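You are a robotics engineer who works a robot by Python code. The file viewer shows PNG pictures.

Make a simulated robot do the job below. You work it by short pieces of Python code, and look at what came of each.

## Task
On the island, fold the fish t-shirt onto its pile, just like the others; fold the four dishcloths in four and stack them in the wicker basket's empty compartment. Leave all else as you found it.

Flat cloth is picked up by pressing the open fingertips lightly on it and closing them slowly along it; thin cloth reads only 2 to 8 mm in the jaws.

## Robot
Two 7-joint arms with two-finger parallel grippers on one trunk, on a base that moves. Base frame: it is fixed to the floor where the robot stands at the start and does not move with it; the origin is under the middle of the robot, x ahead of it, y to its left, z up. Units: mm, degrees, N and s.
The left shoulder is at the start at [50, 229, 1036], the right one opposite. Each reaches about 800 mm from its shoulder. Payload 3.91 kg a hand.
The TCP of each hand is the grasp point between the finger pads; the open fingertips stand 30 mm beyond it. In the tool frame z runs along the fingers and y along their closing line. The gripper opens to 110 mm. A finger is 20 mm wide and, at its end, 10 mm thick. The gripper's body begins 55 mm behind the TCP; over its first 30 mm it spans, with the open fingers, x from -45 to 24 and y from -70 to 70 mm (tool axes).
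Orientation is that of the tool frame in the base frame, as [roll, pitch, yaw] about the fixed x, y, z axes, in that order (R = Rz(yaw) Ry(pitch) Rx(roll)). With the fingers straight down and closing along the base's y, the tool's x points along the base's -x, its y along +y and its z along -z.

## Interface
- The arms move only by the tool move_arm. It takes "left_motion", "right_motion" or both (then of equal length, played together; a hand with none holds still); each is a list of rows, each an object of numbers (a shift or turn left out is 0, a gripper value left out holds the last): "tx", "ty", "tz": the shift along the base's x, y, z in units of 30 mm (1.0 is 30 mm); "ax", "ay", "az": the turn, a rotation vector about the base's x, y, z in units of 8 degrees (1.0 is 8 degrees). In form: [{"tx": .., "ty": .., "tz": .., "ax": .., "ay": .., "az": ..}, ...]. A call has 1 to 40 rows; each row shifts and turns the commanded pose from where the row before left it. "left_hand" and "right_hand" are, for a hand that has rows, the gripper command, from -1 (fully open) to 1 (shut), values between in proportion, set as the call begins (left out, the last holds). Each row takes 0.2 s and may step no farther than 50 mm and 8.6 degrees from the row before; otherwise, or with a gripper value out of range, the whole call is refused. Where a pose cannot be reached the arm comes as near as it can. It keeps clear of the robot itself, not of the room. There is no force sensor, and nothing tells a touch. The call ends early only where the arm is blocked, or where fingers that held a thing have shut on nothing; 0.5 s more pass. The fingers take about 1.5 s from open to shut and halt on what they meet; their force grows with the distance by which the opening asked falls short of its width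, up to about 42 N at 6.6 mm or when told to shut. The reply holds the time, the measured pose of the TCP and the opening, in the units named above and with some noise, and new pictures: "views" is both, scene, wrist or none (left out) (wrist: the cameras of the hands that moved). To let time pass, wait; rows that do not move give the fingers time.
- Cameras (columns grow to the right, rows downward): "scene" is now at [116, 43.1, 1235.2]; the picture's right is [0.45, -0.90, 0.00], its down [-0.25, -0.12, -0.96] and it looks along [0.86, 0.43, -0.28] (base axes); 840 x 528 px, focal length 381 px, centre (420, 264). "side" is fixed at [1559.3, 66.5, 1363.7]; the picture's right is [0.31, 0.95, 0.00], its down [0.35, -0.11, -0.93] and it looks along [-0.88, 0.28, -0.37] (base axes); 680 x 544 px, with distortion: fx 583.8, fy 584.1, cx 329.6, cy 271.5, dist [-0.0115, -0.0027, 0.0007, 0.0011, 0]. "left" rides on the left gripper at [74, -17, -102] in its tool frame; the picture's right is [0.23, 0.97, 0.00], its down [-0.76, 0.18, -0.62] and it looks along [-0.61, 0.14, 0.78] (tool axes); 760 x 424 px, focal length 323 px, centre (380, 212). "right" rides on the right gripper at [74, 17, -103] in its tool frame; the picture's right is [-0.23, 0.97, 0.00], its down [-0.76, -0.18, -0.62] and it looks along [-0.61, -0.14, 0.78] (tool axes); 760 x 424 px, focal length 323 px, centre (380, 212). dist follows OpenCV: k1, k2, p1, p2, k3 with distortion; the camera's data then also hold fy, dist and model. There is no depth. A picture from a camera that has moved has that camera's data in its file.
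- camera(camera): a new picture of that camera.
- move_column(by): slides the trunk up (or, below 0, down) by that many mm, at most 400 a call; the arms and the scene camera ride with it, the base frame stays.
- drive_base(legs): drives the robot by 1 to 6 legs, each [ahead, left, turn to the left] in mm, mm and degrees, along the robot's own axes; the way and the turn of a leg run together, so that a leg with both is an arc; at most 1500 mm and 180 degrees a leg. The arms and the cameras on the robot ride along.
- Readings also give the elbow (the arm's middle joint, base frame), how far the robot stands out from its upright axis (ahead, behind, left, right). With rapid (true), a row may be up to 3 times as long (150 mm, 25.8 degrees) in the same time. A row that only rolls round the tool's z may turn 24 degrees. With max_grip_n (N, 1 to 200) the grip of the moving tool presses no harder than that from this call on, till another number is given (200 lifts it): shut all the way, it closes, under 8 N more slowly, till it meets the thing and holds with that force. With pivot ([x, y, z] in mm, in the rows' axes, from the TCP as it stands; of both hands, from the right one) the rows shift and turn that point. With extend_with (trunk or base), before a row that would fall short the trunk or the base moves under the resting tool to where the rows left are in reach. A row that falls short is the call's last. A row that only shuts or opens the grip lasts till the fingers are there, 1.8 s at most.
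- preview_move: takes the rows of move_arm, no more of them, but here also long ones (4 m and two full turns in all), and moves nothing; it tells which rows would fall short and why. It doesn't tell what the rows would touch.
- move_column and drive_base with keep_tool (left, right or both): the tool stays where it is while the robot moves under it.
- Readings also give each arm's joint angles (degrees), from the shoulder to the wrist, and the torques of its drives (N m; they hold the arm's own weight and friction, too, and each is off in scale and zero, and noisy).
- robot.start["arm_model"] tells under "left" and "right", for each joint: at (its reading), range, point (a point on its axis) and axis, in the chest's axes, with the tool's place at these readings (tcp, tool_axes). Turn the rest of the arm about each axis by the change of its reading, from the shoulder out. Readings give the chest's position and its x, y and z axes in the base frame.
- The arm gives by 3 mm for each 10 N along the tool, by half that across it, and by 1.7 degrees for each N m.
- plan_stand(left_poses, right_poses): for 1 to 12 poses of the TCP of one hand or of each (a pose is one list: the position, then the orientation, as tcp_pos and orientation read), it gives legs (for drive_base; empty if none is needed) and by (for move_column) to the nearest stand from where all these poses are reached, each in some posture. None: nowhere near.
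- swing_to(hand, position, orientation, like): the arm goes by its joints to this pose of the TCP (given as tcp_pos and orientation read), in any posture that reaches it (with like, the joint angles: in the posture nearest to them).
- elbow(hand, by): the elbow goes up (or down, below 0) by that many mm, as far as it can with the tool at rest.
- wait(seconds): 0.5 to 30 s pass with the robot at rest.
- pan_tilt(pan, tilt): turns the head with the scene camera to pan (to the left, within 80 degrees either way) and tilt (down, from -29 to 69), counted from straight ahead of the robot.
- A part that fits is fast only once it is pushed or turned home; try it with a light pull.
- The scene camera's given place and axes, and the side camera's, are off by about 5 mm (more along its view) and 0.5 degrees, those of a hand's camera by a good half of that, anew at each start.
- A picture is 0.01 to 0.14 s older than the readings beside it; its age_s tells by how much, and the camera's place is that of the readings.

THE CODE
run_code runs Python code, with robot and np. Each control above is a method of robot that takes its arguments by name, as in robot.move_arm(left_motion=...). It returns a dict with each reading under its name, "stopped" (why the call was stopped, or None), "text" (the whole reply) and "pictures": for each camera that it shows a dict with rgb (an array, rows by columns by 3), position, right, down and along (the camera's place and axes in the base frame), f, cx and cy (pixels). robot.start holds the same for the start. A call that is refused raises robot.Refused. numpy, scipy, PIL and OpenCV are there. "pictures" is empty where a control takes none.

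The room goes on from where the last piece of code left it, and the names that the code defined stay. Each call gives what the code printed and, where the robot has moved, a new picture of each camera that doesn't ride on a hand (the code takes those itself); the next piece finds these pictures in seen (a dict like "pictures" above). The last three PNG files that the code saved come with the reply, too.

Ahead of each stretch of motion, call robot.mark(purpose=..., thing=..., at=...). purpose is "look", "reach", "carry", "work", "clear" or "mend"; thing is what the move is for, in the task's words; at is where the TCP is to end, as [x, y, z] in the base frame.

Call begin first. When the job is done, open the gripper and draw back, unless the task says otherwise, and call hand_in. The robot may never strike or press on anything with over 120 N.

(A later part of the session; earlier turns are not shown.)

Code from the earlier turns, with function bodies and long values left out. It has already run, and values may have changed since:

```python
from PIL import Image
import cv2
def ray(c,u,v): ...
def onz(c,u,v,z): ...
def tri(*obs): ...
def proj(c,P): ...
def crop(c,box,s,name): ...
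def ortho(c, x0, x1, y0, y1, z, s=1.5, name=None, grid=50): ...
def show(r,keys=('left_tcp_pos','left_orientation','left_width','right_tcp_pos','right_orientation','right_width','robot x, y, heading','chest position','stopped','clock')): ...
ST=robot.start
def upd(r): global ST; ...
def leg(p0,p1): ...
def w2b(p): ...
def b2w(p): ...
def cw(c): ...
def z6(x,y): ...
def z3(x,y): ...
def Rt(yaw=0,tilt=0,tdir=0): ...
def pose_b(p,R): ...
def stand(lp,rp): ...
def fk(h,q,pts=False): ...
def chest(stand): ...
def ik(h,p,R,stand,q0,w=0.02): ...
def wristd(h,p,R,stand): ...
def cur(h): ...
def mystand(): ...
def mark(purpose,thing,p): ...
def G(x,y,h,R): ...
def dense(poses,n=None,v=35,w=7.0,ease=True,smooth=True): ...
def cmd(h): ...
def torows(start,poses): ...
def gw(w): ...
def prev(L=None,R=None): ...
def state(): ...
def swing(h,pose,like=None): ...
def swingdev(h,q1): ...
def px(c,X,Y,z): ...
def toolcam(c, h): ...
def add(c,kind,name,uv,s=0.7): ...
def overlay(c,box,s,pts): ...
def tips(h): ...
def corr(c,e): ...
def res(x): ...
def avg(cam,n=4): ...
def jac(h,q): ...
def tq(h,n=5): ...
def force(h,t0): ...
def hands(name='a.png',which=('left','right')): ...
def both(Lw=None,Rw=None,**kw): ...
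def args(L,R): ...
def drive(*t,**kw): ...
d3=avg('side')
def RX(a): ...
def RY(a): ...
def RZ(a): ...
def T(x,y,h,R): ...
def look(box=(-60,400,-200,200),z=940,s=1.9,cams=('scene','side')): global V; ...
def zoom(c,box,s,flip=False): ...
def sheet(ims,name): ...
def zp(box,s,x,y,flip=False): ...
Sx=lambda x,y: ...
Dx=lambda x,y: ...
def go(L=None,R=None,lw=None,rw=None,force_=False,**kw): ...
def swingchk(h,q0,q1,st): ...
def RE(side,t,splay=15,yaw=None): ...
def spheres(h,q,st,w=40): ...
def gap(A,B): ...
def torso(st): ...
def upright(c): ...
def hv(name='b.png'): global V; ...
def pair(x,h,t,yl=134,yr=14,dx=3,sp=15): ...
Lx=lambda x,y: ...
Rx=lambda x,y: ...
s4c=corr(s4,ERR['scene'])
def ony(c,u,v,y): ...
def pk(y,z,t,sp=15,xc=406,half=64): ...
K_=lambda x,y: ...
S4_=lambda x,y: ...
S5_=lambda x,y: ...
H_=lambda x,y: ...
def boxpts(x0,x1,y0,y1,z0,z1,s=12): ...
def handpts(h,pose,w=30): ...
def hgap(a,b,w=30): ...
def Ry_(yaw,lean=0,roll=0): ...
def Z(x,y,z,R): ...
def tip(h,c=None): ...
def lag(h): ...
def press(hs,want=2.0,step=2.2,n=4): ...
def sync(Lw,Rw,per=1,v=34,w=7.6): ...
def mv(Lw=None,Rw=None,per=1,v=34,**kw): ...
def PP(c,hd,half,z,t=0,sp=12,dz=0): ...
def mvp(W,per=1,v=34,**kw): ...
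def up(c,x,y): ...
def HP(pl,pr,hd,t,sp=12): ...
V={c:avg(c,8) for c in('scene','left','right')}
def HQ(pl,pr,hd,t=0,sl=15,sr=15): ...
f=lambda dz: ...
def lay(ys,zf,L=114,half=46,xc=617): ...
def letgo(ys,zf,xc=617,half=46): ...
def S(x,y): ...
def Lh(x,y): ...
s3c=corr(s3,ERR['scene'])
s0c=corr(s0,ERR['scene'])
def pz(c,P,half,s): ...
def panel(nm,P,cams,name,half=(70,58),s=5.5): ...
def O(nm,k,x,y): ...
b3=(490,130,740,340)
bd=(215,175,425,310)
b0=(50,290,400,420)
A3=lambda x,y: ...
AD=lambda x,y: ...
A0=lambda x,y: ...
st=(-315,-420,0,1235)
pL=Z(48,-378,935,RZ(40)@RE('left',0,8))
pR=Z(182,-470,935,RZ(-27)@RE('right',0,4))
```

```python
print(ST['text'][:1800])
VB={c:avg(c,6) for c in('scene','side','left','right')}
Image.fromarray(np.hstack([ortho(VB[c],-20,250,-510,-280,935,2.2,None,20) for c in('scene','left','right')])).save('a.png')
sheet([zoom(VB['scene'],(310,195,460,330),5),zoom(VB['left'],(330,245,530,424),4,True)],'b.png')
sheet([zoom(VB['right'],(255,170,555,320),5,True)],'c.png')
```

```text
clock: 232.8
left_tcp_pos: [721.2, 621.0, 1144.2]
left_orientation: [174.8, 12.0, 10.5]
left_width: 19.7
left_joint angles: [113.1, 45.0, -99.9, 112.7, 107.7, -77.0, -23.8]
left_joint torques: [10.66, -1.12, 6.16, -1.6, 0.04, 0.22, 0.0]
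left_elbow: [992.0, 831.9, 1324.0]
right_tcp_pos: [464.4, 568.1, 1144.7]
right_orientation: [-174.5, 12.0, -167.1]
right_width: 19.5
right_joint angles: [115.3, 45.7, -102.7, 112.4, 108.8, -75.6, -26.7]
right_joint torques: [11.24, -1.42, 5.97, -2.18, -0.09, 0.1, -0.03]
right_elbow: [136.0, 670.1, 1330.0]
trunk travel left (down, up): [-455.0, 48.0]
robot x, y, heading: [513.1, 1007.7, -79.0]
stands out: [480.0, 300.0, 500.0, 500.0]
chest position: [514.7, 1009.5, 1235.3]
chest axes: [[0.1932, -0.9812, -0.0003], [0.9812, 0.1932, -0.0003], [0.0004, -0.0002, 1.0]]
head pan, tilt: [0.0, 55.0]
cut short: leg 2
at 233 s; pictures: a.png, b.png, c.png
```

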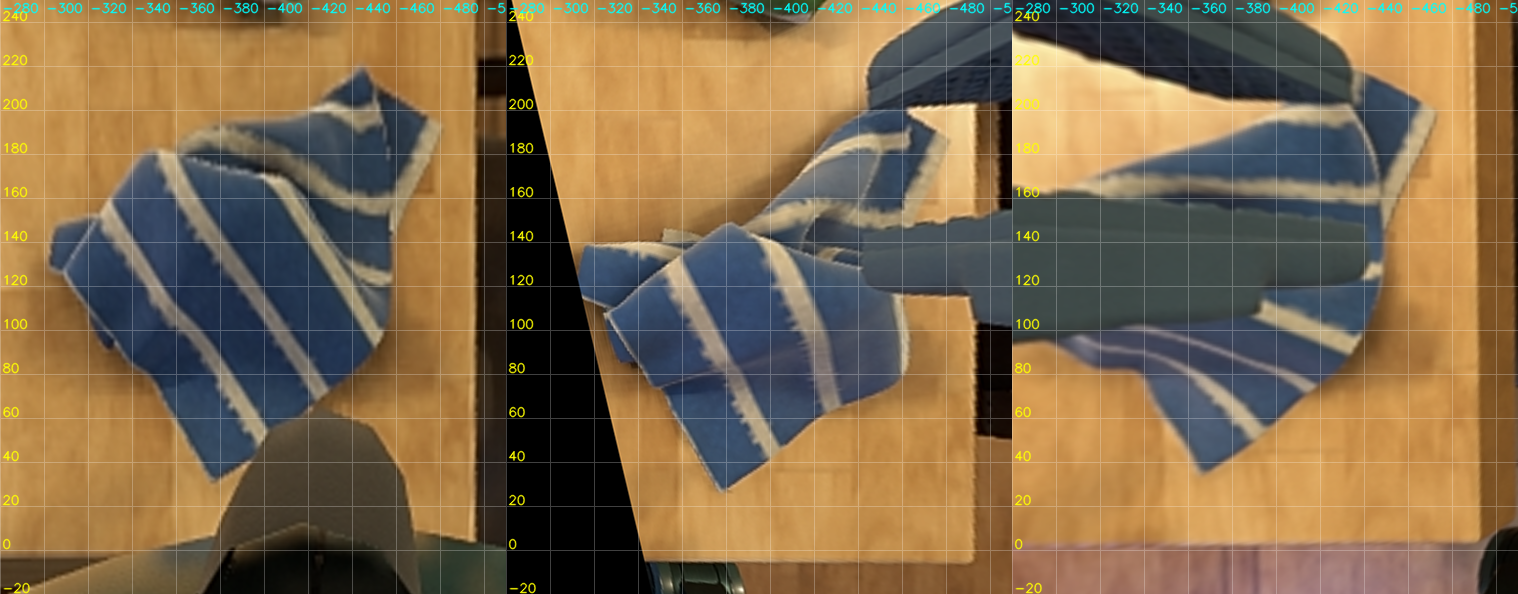

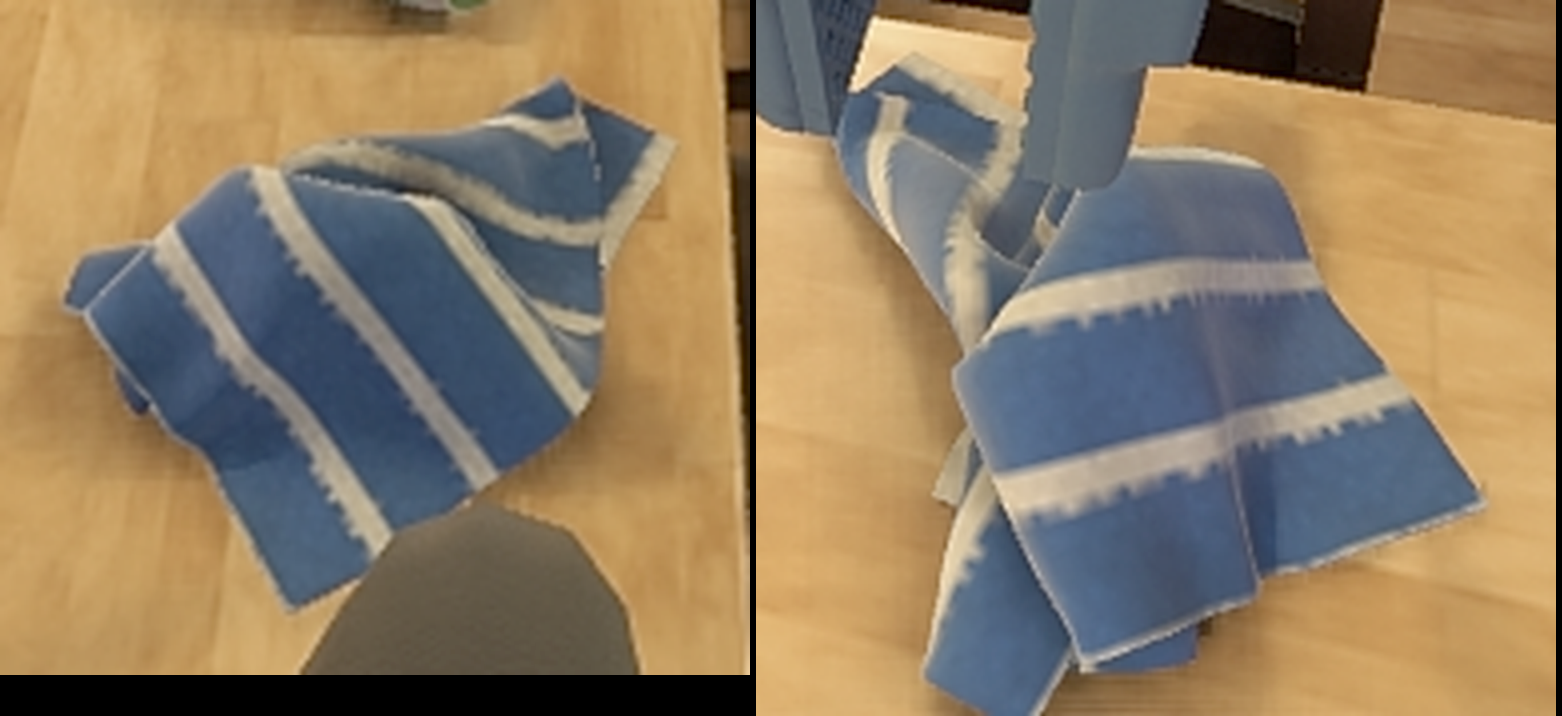

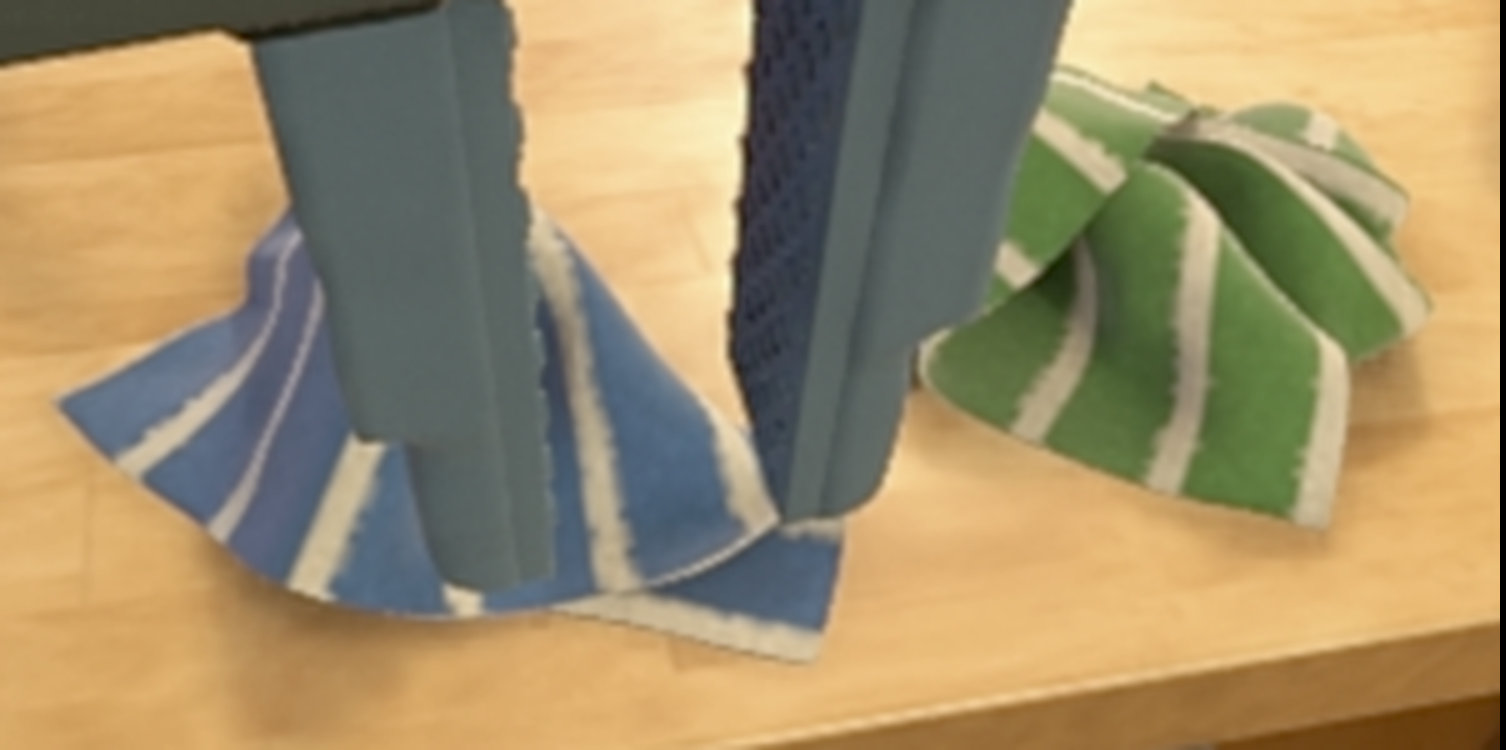

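```python
def u(a): return np.array([np.cos(np.radians(a)),np.sin(np.radians(a))])
def cornerpose(side,C,hd,a,b,z,sp=3,t=0):
    """C corner; hd: closing direction (robot-equivalent heading); a along hd, b toward the other hand"""
    p=np.array(C)+a*u(hd)+b*u(hd+(-90 if side=='left' else 90))
    return Z(p[0],p[1],z,RZ(hd)@RE(side,t,sp))
pL=lambda z:cornerpose('left',(27,-378),32,19,11,z,4)
pR=lambda z:cornerpose('right',(197,-472),-20,-16,1,z,-2)
for z in (935,1000): print(hgap(pL(z),pR(z)),ik('left',*pL(z),mystand(),ST['left_joint angles']),ik('right',*pR(z),mystand(),ST['right_joint angles']),handpts('right',pR(z)).min(0))
L_,R_=sync([cornerpose('left',(50,-345),22,19,11,1060,8),pL(995)],[cornerpose('right',(180,-505),-14,-16,1,1065,3),pR(995)],[3,3])
print([hgap(a,b) for a,b in zip(L_,R_)]);prev(L_,R_)
print(min(handpts('right',p)[handpts('right',p)[:,1]<-655][:,2].min(initial=9999) for p in R_))
```

```text
23 (array([  93.,   29., -110.,  121.,   81.,  -70.,   34.]), 0.0, array([  29.,  -78., 1245.])) (array([  96.,   11., -114.,   82.,  100.,  -71.,   -2.]), 0.0, array([  62., -712., 1260.])) [  98.78852584 -578.34298223  934.65100503]
23 (array([ 105.,   30., -108.,  123.,   93.,  -71.,   33.]), 0.0, array([  21.,  -75., 1299.])) (array([ 103.,   12., -111.,   84.,  105.,  -76.,   -3.]), 0.0, array([  56., -718., 1298.])) [  98.78852584 -578.34298223  999.65100503]
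[143, 100, 69, 50, 34, 23]
PREVIEW every row is in reach
1194.873276317609
at 233 s; pictures: scene, side
```

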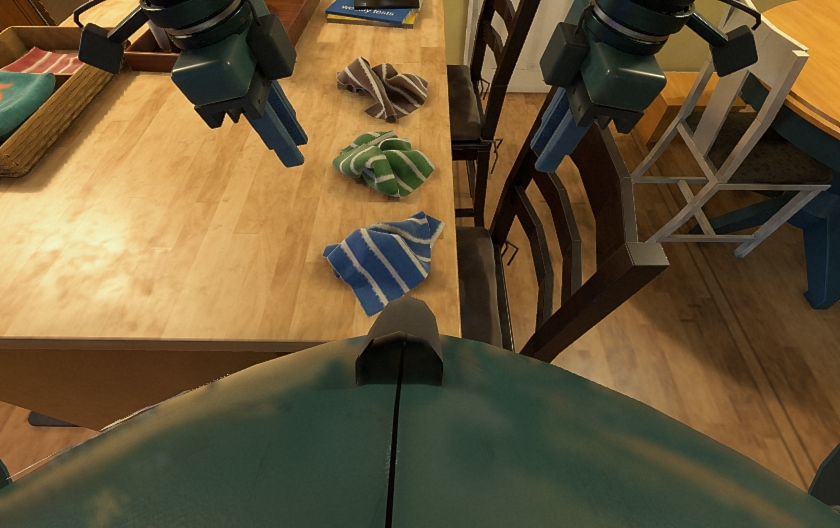

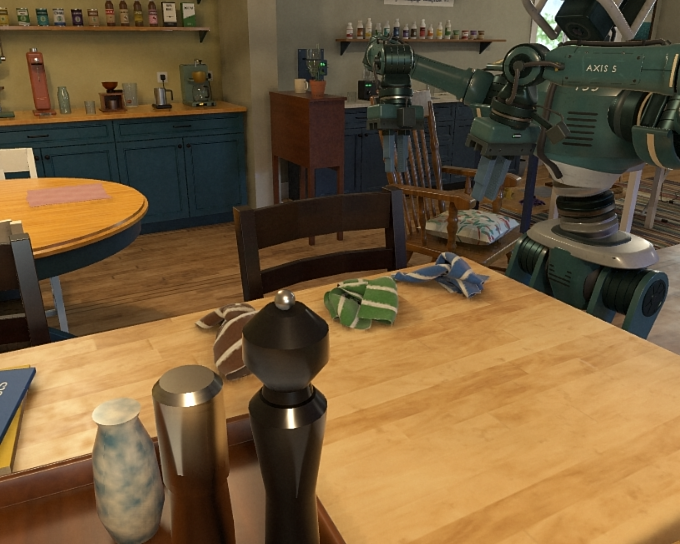

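```python
pL=lambda z:cornerpose('left',(27,-378),32,19,11,z,7)
mark('reach','blue dishcloth',(49,-378,965))
mv([cornerpose('left',(50,-345),22,19,11,1060,9),pL(990)],[cornerpose('right',(180,-505),-14,-16,1,1065,3),pR(990)],[3,4],lw=30,rw=25)
hv()
def fing(im,h,pose,w,box,s,col=(255,0,0)):
    x0,x1,y0,y1=box;p,R=pose;t=p+30*R[:,2]
    for sg in(1,-1):
        P=np.array([t+R[:,0]*a+R[:,1]*sg*b for a,b in((-10,w/2),(10,w/2),(10,w/2+10),(-10,w/2+10))])
        cv2.polylines(im,[np.round(np.c_[(y1-P[:,1])*s,(x1-P[:,0])*s]).astype(np.int32)],True,col,1,cv2.LINE_AA)
    return im
def hov(h,pose,w,z=935,r=60,s=5,c=None):
    t=tip(h,pose);box=(round(t[0])-r,round(t[0])+r,round(t[1])-r,round(t[1])+r)
    return fing(np.ascontiguousarray(ortho(c or V[h],*box,z,s,None,10)),h,pose,w,box,s)
sheet([hov('left',pL(935),30),hov('right',pR(935),25)],'a.png')
```

```text
t 234.8 stand [-2.9740e+02 -4.4530e+02  5.0000e-01  1.2365e+03]
 left: tcp [  46.3 -374.6 1020.1] tip [  48.3 -377.7  990.3] z [ 0.07 -0.1  -0.99] y [0.85 0.53 0.  ] w 29.6 q [ 105.   31. -111.  125.   89.  -66.   34.] tq [10.1, 0.12, 5.64, -0.38, 0.01, 0.12, -0.03]
 right: tcp [ 182.1 -464.6 1020.1] tip [ 181.7 -465.5  990.1] z [-0.01 -0.03 -1.  ] y [-0.94  0.34  0.  ] w 24.6 q [ 102.   12. -112.   84.  104.  -75.   -2.] tq [14.79, 1.31, 5.59, -1.79, -0.16, -0.05, -0.02]
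at 235 s; pictures: scene, side, b.png, a.png
```

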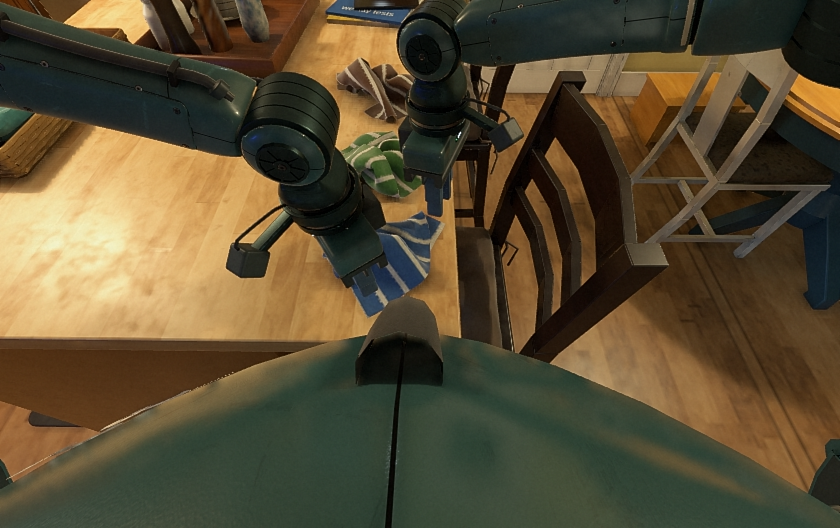

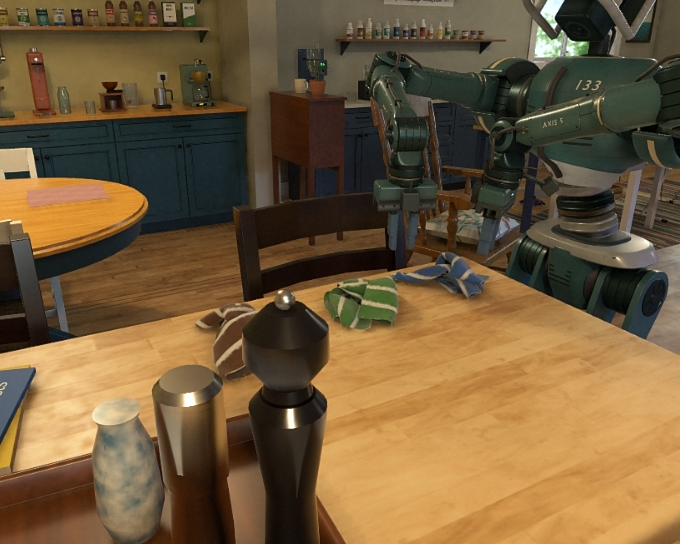

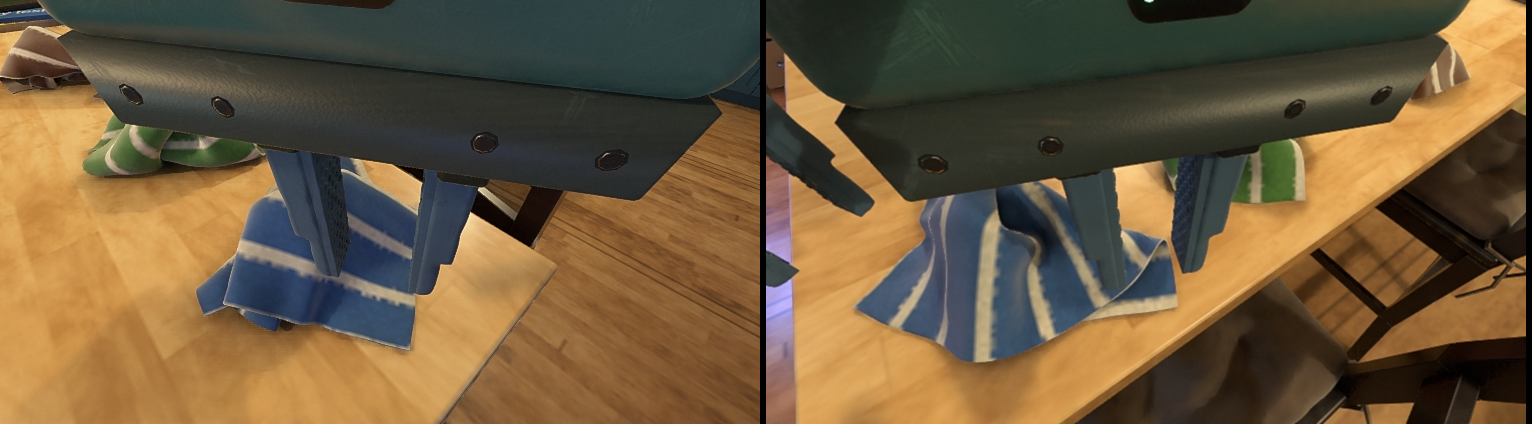

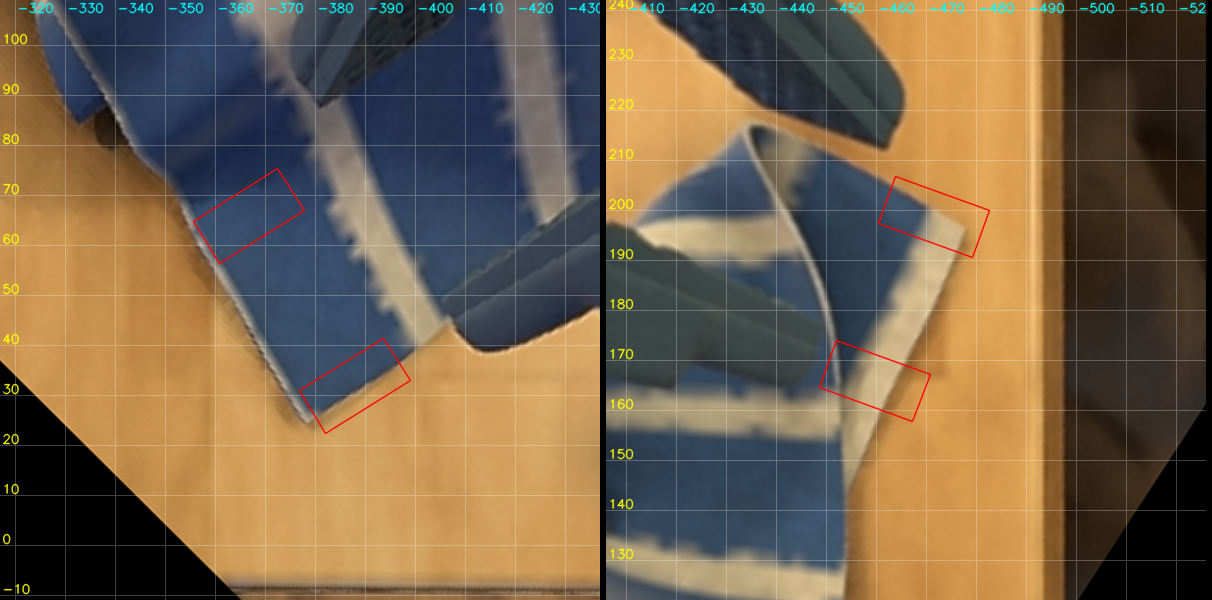

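```python
pL=lambda z:cornerpose('left',(24.5,-378.5),32,19.5,12,z,6)
pR=lambda z,b:cornerpose('right',(196.5,-477.5),-22,-16.5,b,z,-2)
mark('reach','blue dishcloth',(47,-378,963))
mv([pL(955),pL(939),pL(933)],[pR(955,-2),pR(938.5,-1),pR(933,2.5)],[2,2,2])
press(['left','right'])
hv('a.png')
```

```text
right off by [-0.1 -0.6  2.4]
t 236.4 stand [-2.9780e+02 -4.4550e+02  5.0000e-01  1.2353e+03]
 left: tcp [  44.8 -376.2  964.1] tip [  46.6 -378.8  934.3] z [ 0.06 -0.09 -0.99] y [0.85 0.53 0.  ] w 29.6 q [  99.   28. -117.  122.   81.  -62.   36.] tq [9.44, 0.35, 4.2, 0.31, 0.03, -0.14, -0.02]
 right: tcp [ 182.5 -468.6  965.4] tip [ 182.1 -469.6  935.4] z [-0.01 -0.03 -1.  ] y [-0.93  0.37  0.  ] w 24.6 q [  97.   11. -115.   82.  101.  -70.   -0.] tq [11.45, -0.31, 4.33, -1.2, 0.01, 0.2, -0.06]
press {'left': (3.4, np.float64(934.2)), 'right': (2.4, np.float64(935.4))}
at 237 s; pictures: scene, side, a.png
```

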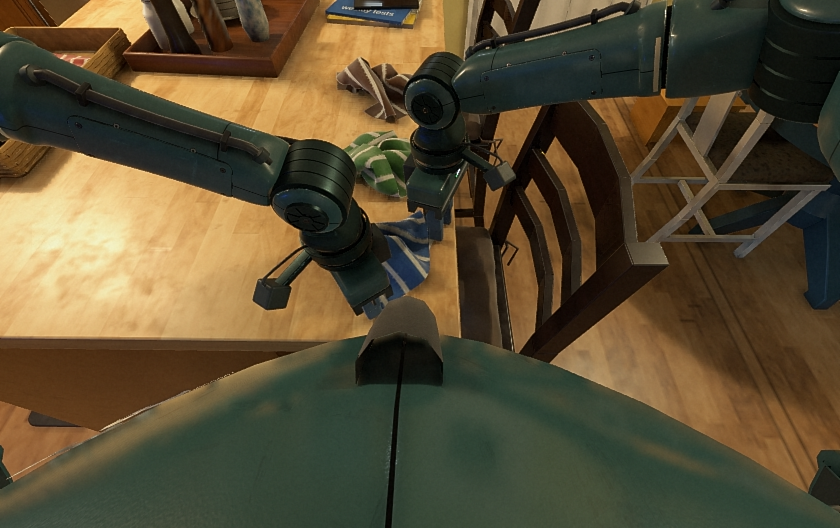

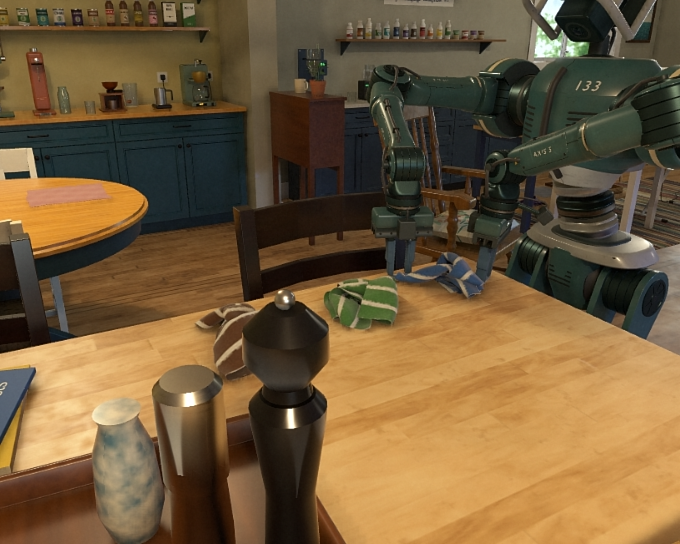

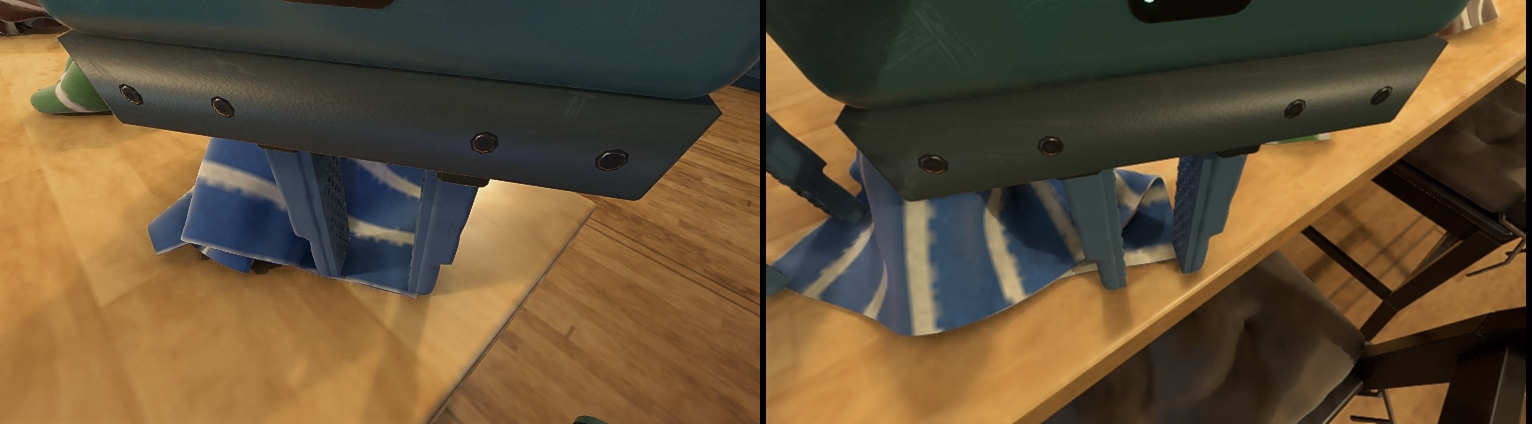

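```python
mark('work','blue dishcloth',(47,-378,963))
go(lw=0,rw=0)
hv('a.png')
sheet([zoom(V['left'],(280,180,480,330),4,True),zoom(V['right'],(290,160,490,310),4,True)],'b.png')
```

```text
left off by [ 0.2 -0.2  3.3]
   right off by [-0.2  0.2  2.3]
t 238.5 stand [-2.9790e+02 -4.4520e+02  5.0000e-01  1.2351e+03]
 left: tcp [  45.9 -375.9  963.9] tip [  47.6 -378.6  934.1] z [ 0.06 -0.09 -0.99] y [ 0.85  0.53 -0.  ] w 2.1 q [  99.   28. -116.  122.   81.  -62.   36.] tq [8.27, 0.06, 3.89, 0.19, 0.04, 0.18, -0.03]
 right: tcp [ 182.3 -467.9  965.3] tip [ 182.1 -468.7  935.3] z [-0.01 -0.03 -1.  ] y [-0.93  0.38 -0.  ] w 0.0 q [  97.   12. -115.   83.  101.  -69.    0.] tq [11.93, 0.36, 3.83, -1.14, -0.09, -0.08, -0.01]
at 238 s; pictures: scene, side, a.png, b.png
```

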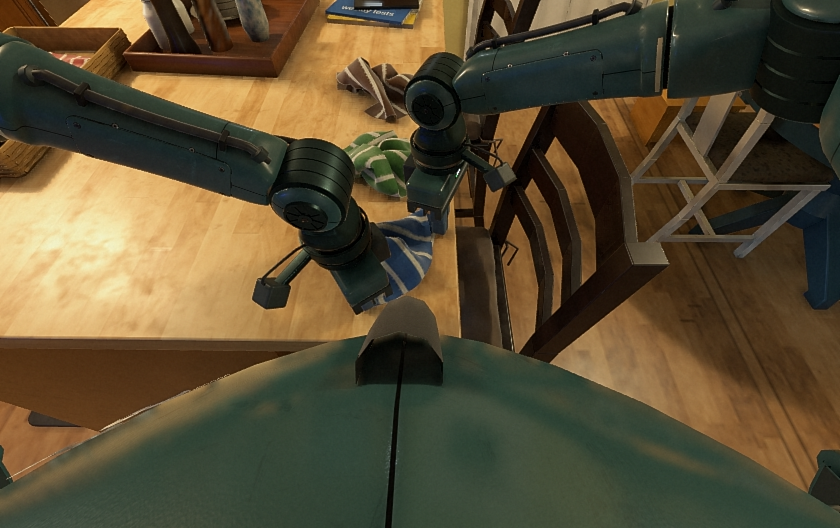

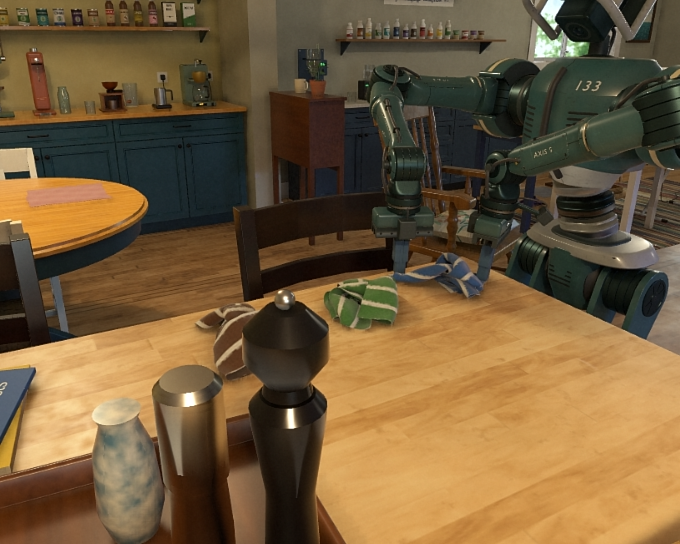

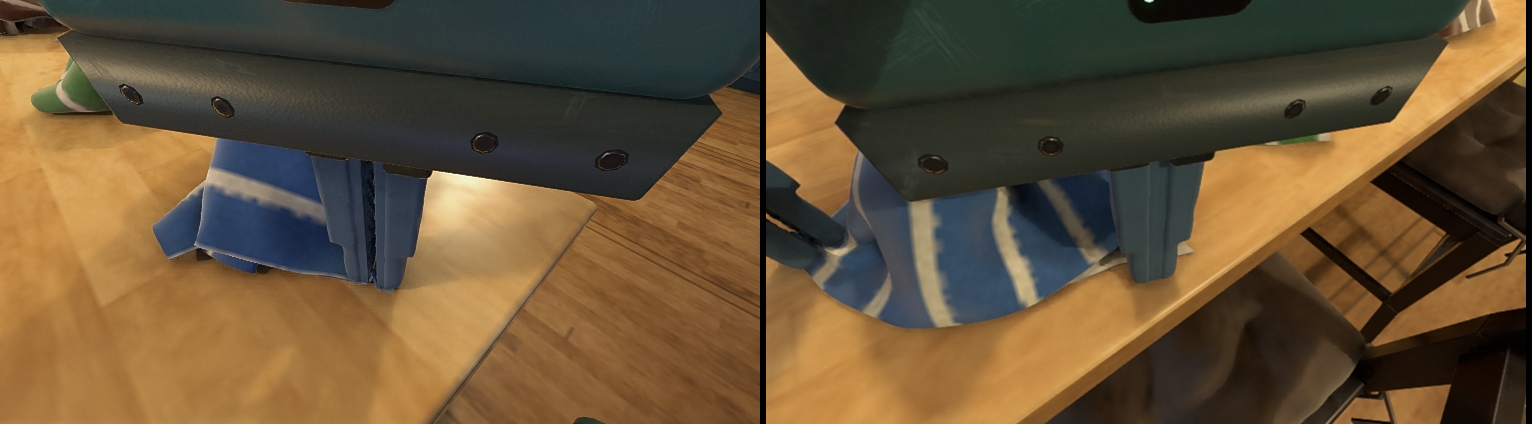

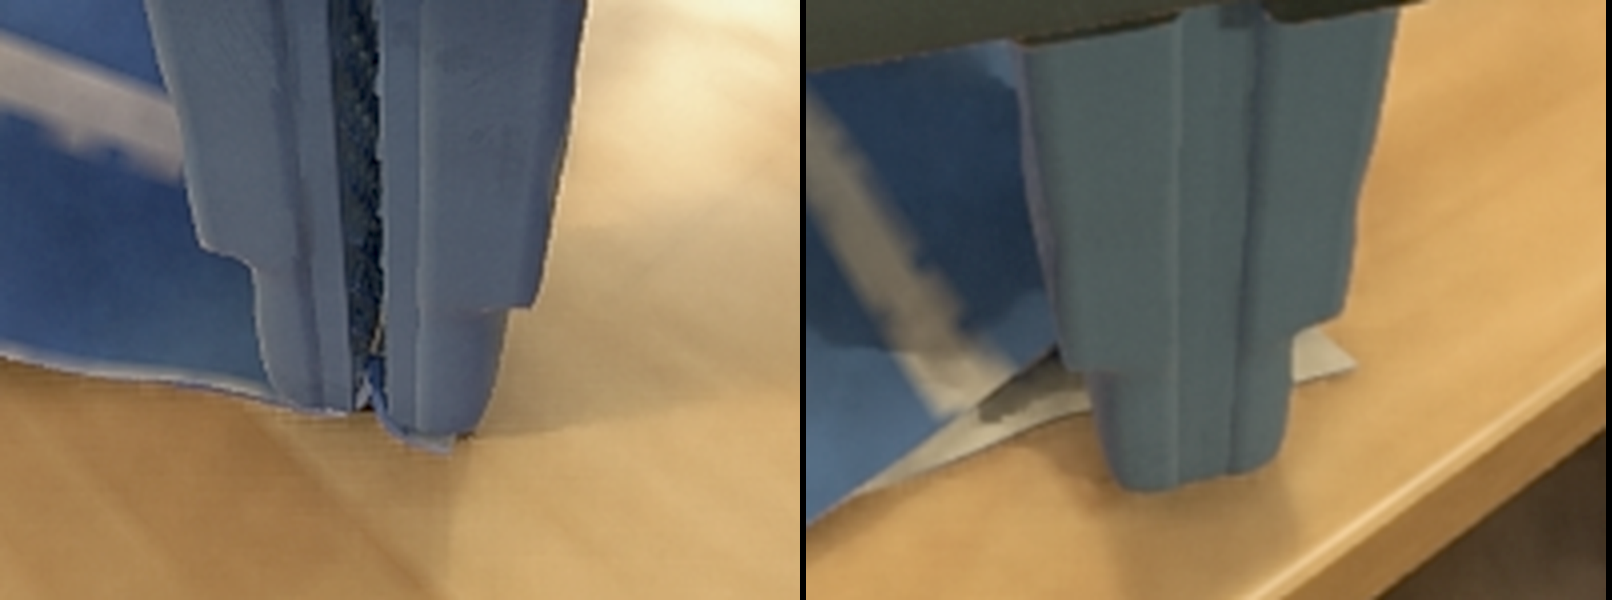

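```python
mark('mend','blue dishcloth',(182,-468,1010))
Lw=[Z(50,-370,975,RZ(30)@RE('left',0,8)),Z(72,-335,1055,RZ(22)@RE('left',0,10))]
Rw=[pR(955,2.5),pR(980,2.5)]
L_,R_=sync(Lw,Rw,[2,4]);print([hgap(a,b) for a,b in zip(L_,R_)])
go(L_,R_,rw=30)
hv()
sheet([hov('right',pR(935,8),30,r=70,s=4.5),zoom(V['scene'],(310,170,470,330),4)],'a.png')
```

```text
[31, 34, 36, 40, 47, 59]
t 240.1 stand [-2.971e+02 -4.453e+02  5.000e-01  1.235e+03]
 left: tcp [  69.7 -330.1 1085.3] tip [  71.6 -334.9 1055.7] z [ 0.06 -0.16 -0.99] y [ 0.93  0.38 -0.  ] w 2.3 q [ 112.   43. -107.  124.  101.  -70.    9.] tq [9.8, -0.46, 5.57, -0.67, -0.04, 0.16, -0.03]
 right: tcp [ 182.3 -468.3 1010.3] tip [ 181.9 -469.3  980.3] z [-0.01 -0.03 -1.  ] y [-0.93  0.37  0.  ] w 30.0 q [ 102.   12. -113.   84.  105.  -73.   -1.] tq [14.69, 1.1, 5.5, -1.77, -0.11, -0.09, -0.07]
at 240 s; pictures: scene, side, b.png, a.png
```

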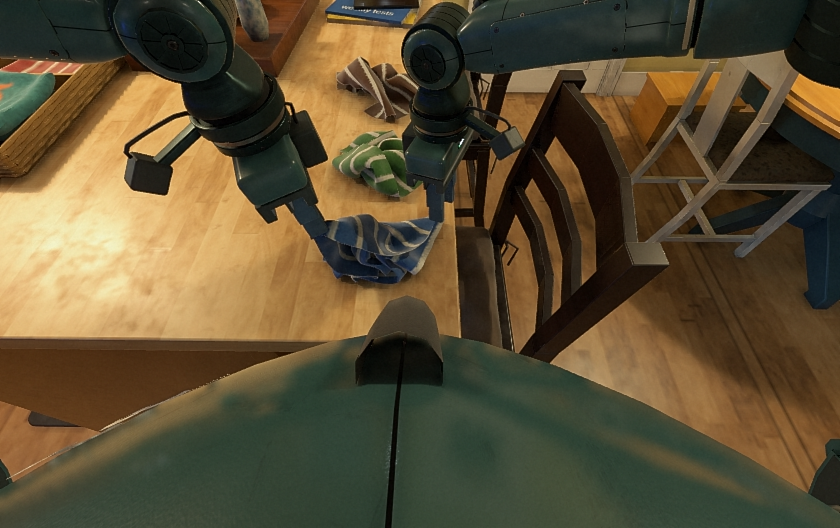

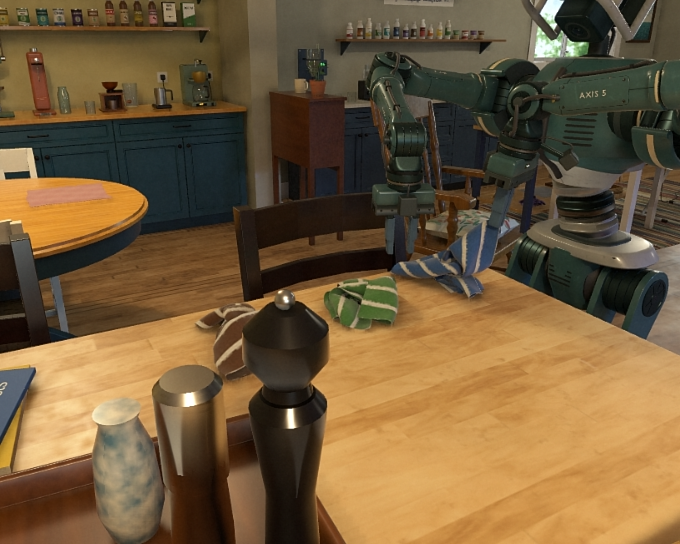

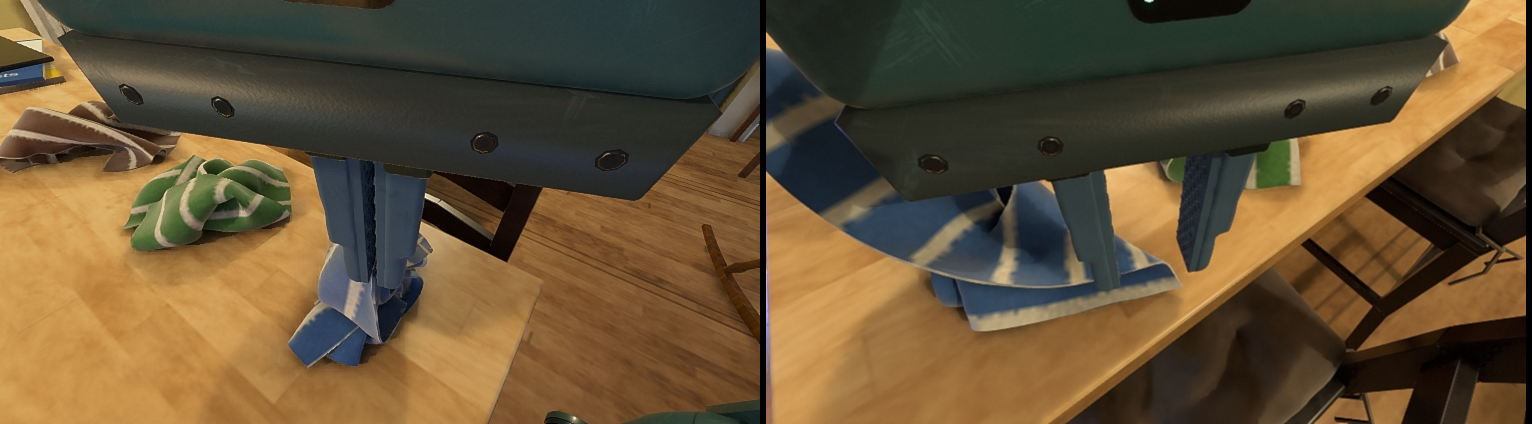

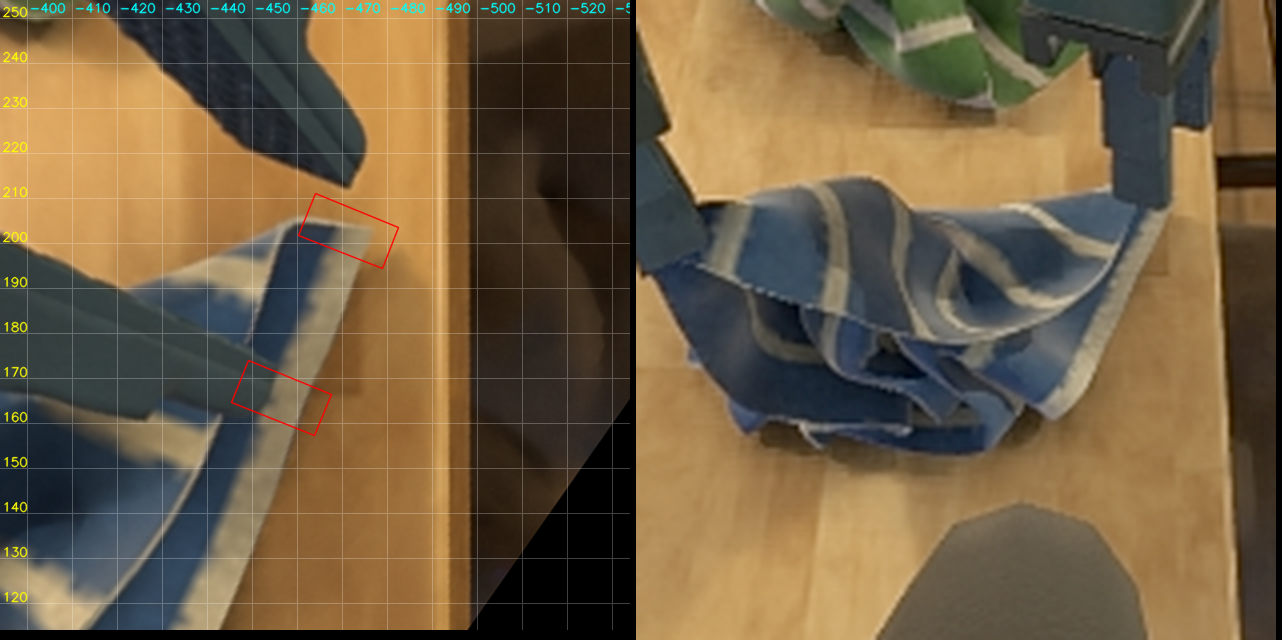

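```python
mark('mend','blue dishcloth',(185,-305,1125))
Lw=[Z(125,-318,1082,RZ(10)@RE('left',0,12)),Z(190,-310,1095,RZ(-5)@RE('left',0,14))]
L_,_=sync(Lw,None,[3,3]);print([hgap(a,cmd('right')) for a in L_])
go(L_)
hv()
sheet([hov('right',pR(935,8),30,r=70,s=4.5),zoom(V['scene'],(310,150,470,310),4)],'a.png')
```

```text
[65, 69, 69, 69, 72, 77]
t 241.9 stand [-2.9710e+02 -4.4520e+02  5.0000e-01  1.2349e+03]
 left: tcp [ 189.6 -303.3 1124.5] tip [ 189.  -310.4 1095.4] z [-0.02 -0.24 -0.97] y [ 1.   -0.08  0.  ] w 2.3 q [ 107.   39. -100.   92.  112.  -80.  -44.] tq [13.29, -0.62, 6.3, -0.84, 0.09, 0.21, 0.04]
 right: tcp [ 182.5 -468.2 1010. ] tip [ 182.1 -469.2  980. ] z [-0.01 -0.03 -1.  ] y [-0.93  0.37  0.  ] w 30.0 q [ 102.   12. -113.   84.  105.  -73.   -1.] tq [14.36, 0.91, 5.42, -2.11, -0.06, -0.12, -0.06]
at 242 s; pictures: scene, side, b.png, a.png
```

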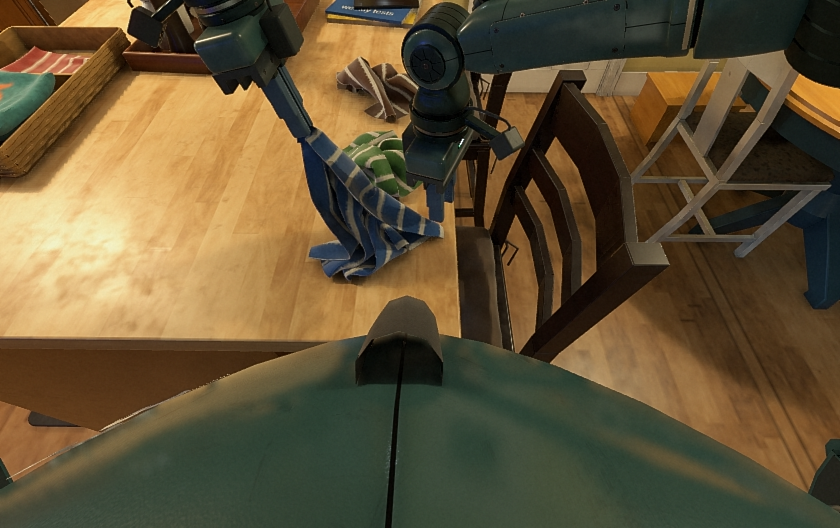

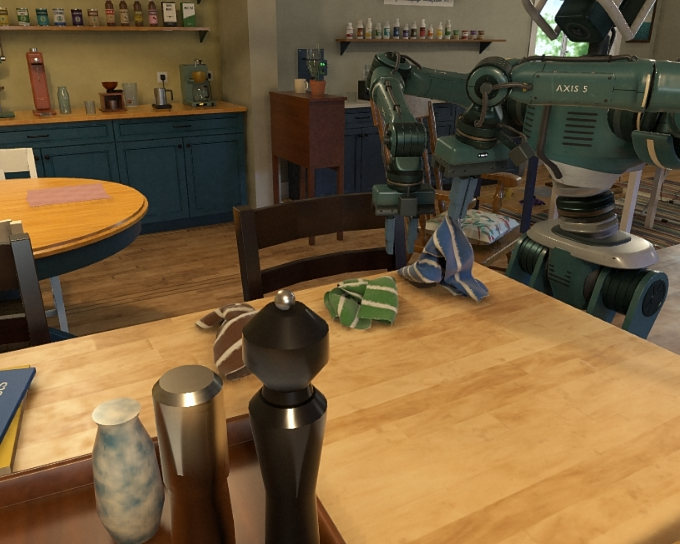

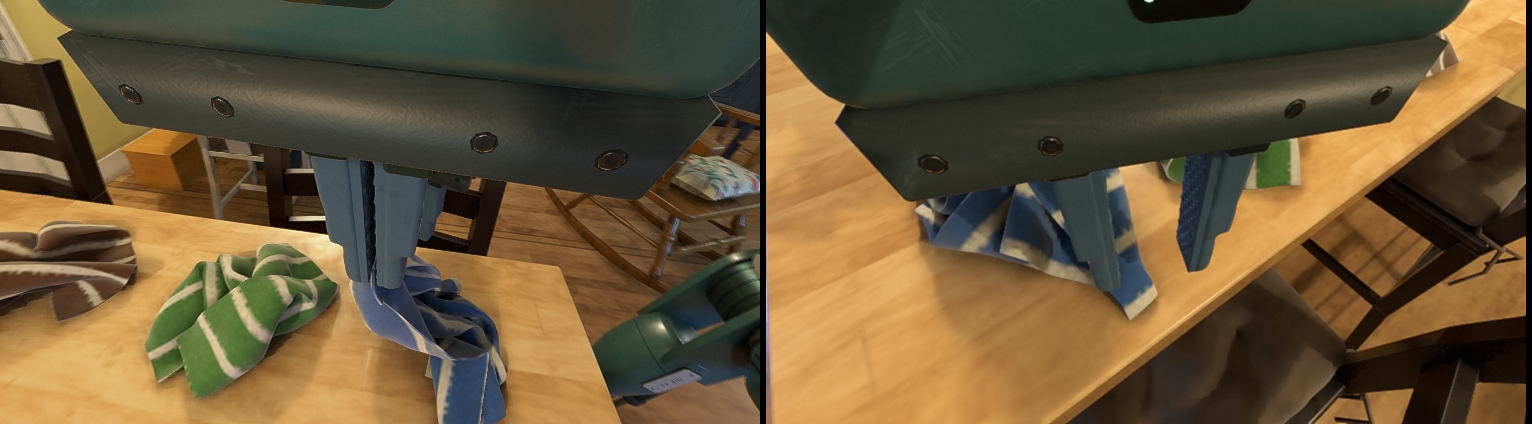

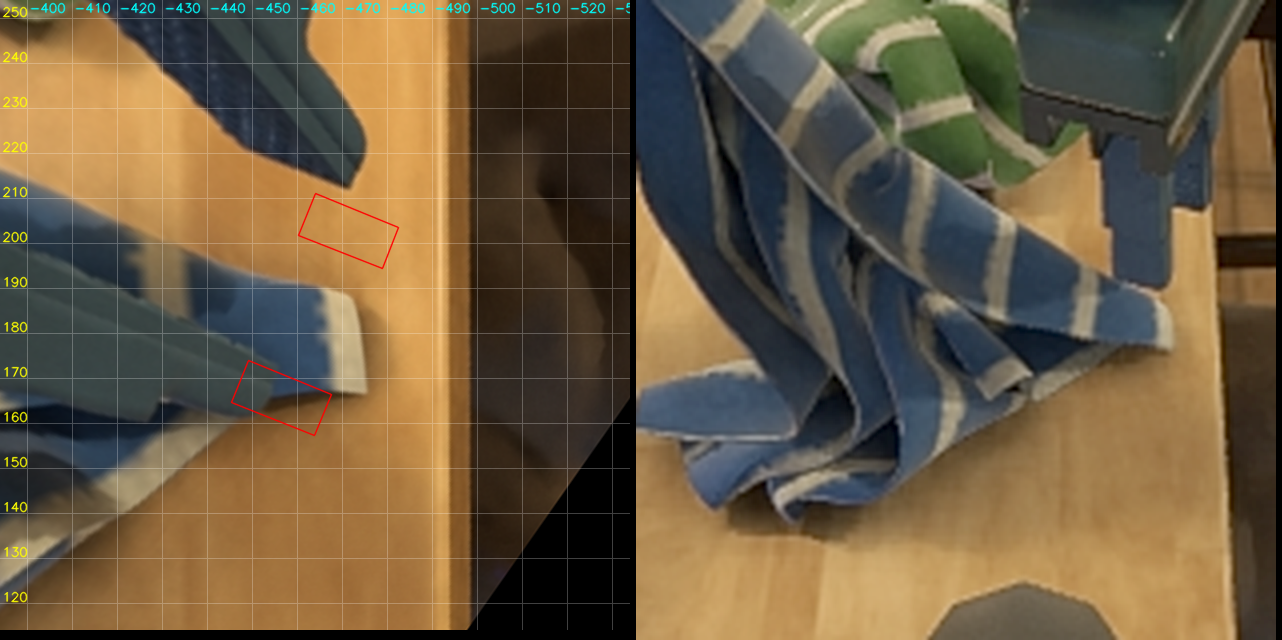

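```python
V={c:avg(c,8) for c in('scene','side','left','right')}
bs=(385,195,465,265);br=(310,210,410,330);bsd=(385,235,455,300)
sheet([zoom(V['scene'],bs,8),zoom(V['right'],br,5.5,True),zoom(V['side'],bsd,7)],'a.png')
```

```text
at 242 s; pictures: a.png
```

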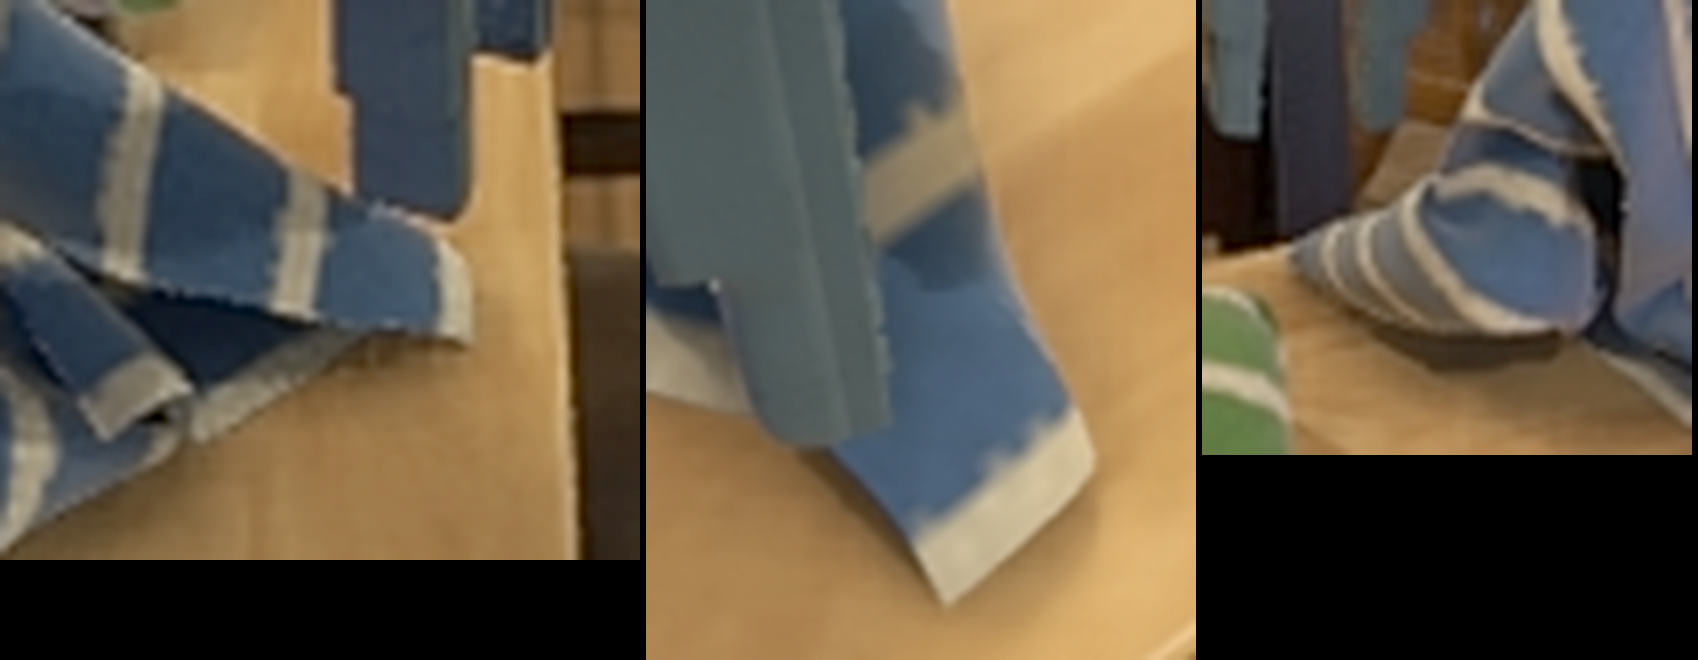

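```python
def shifted(c,d): c=dict(c);c['position']=np.array(c['position'])+np.array(d);return c
scR=shifted(V['scene'],(2.5,2.5,0))
Sx=lambda x,y:(scR,*zp(bs,8,x,y));Rx=lambda x,y:(V['right'],*zp(br,5.5,x-646,y,True))
print('corner',tri(Sx(471,346),Rx(947,606)))
print('stripe/edge',tri(Sx(440,340),Rx(913,545)))
print('fold at white edge',tri(Sx(468,268),Rx(1096,465)))
print('fold stripe',tri(Sx(432,238),Rx(1078,408)))
print('fold stripe2',tri(Sx(327,183),Rx(985,178)))
for z in(936,945,955,965): print(z,onz(*Sx(318,322),z).round(),onz(*Sx(142,285),z).round(),onz(*Sx(370,335),z).round(),onz(*Sx(195,443),z).round())
```

```text
corner (array([ 166.7, -475.6,  934.1]), [0.3, 0.3])
stripe/edge (array([ 166.7, -469.3,  936.2]), [0.7, 0.7])
fold at white edge (array([ 186.8, -474. ,  934.7]), [2.1, 2.1])
fold stripe (array([ 188.4, -468.1,  940. ]), [0.7, 0.7])
fold stripe2 (array([ 190.6, -447.4,  954.3]), [1.9, 1.9])
936 [ 170. -447.  936.] [ 179. -414.  936.] [ 167. -457.  936.] [ 142. -425.  936.]
945 [ 163. -447.  945.] [ 171. -415.  945.] [ 160. -457.  945.] [ 135. -425.  945.]
955 [ 155. -447.  955.] [ 163. -415.  955.] [ 152. -456.  955.] [ 127. -426.  955.]
965 [ 146. -447.  965.] [ 155. -416.  965.] [ 144. -456.  965.] [ 120. -426.  965.]
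at 242 s; pictures: none, as the robot has not moved
```

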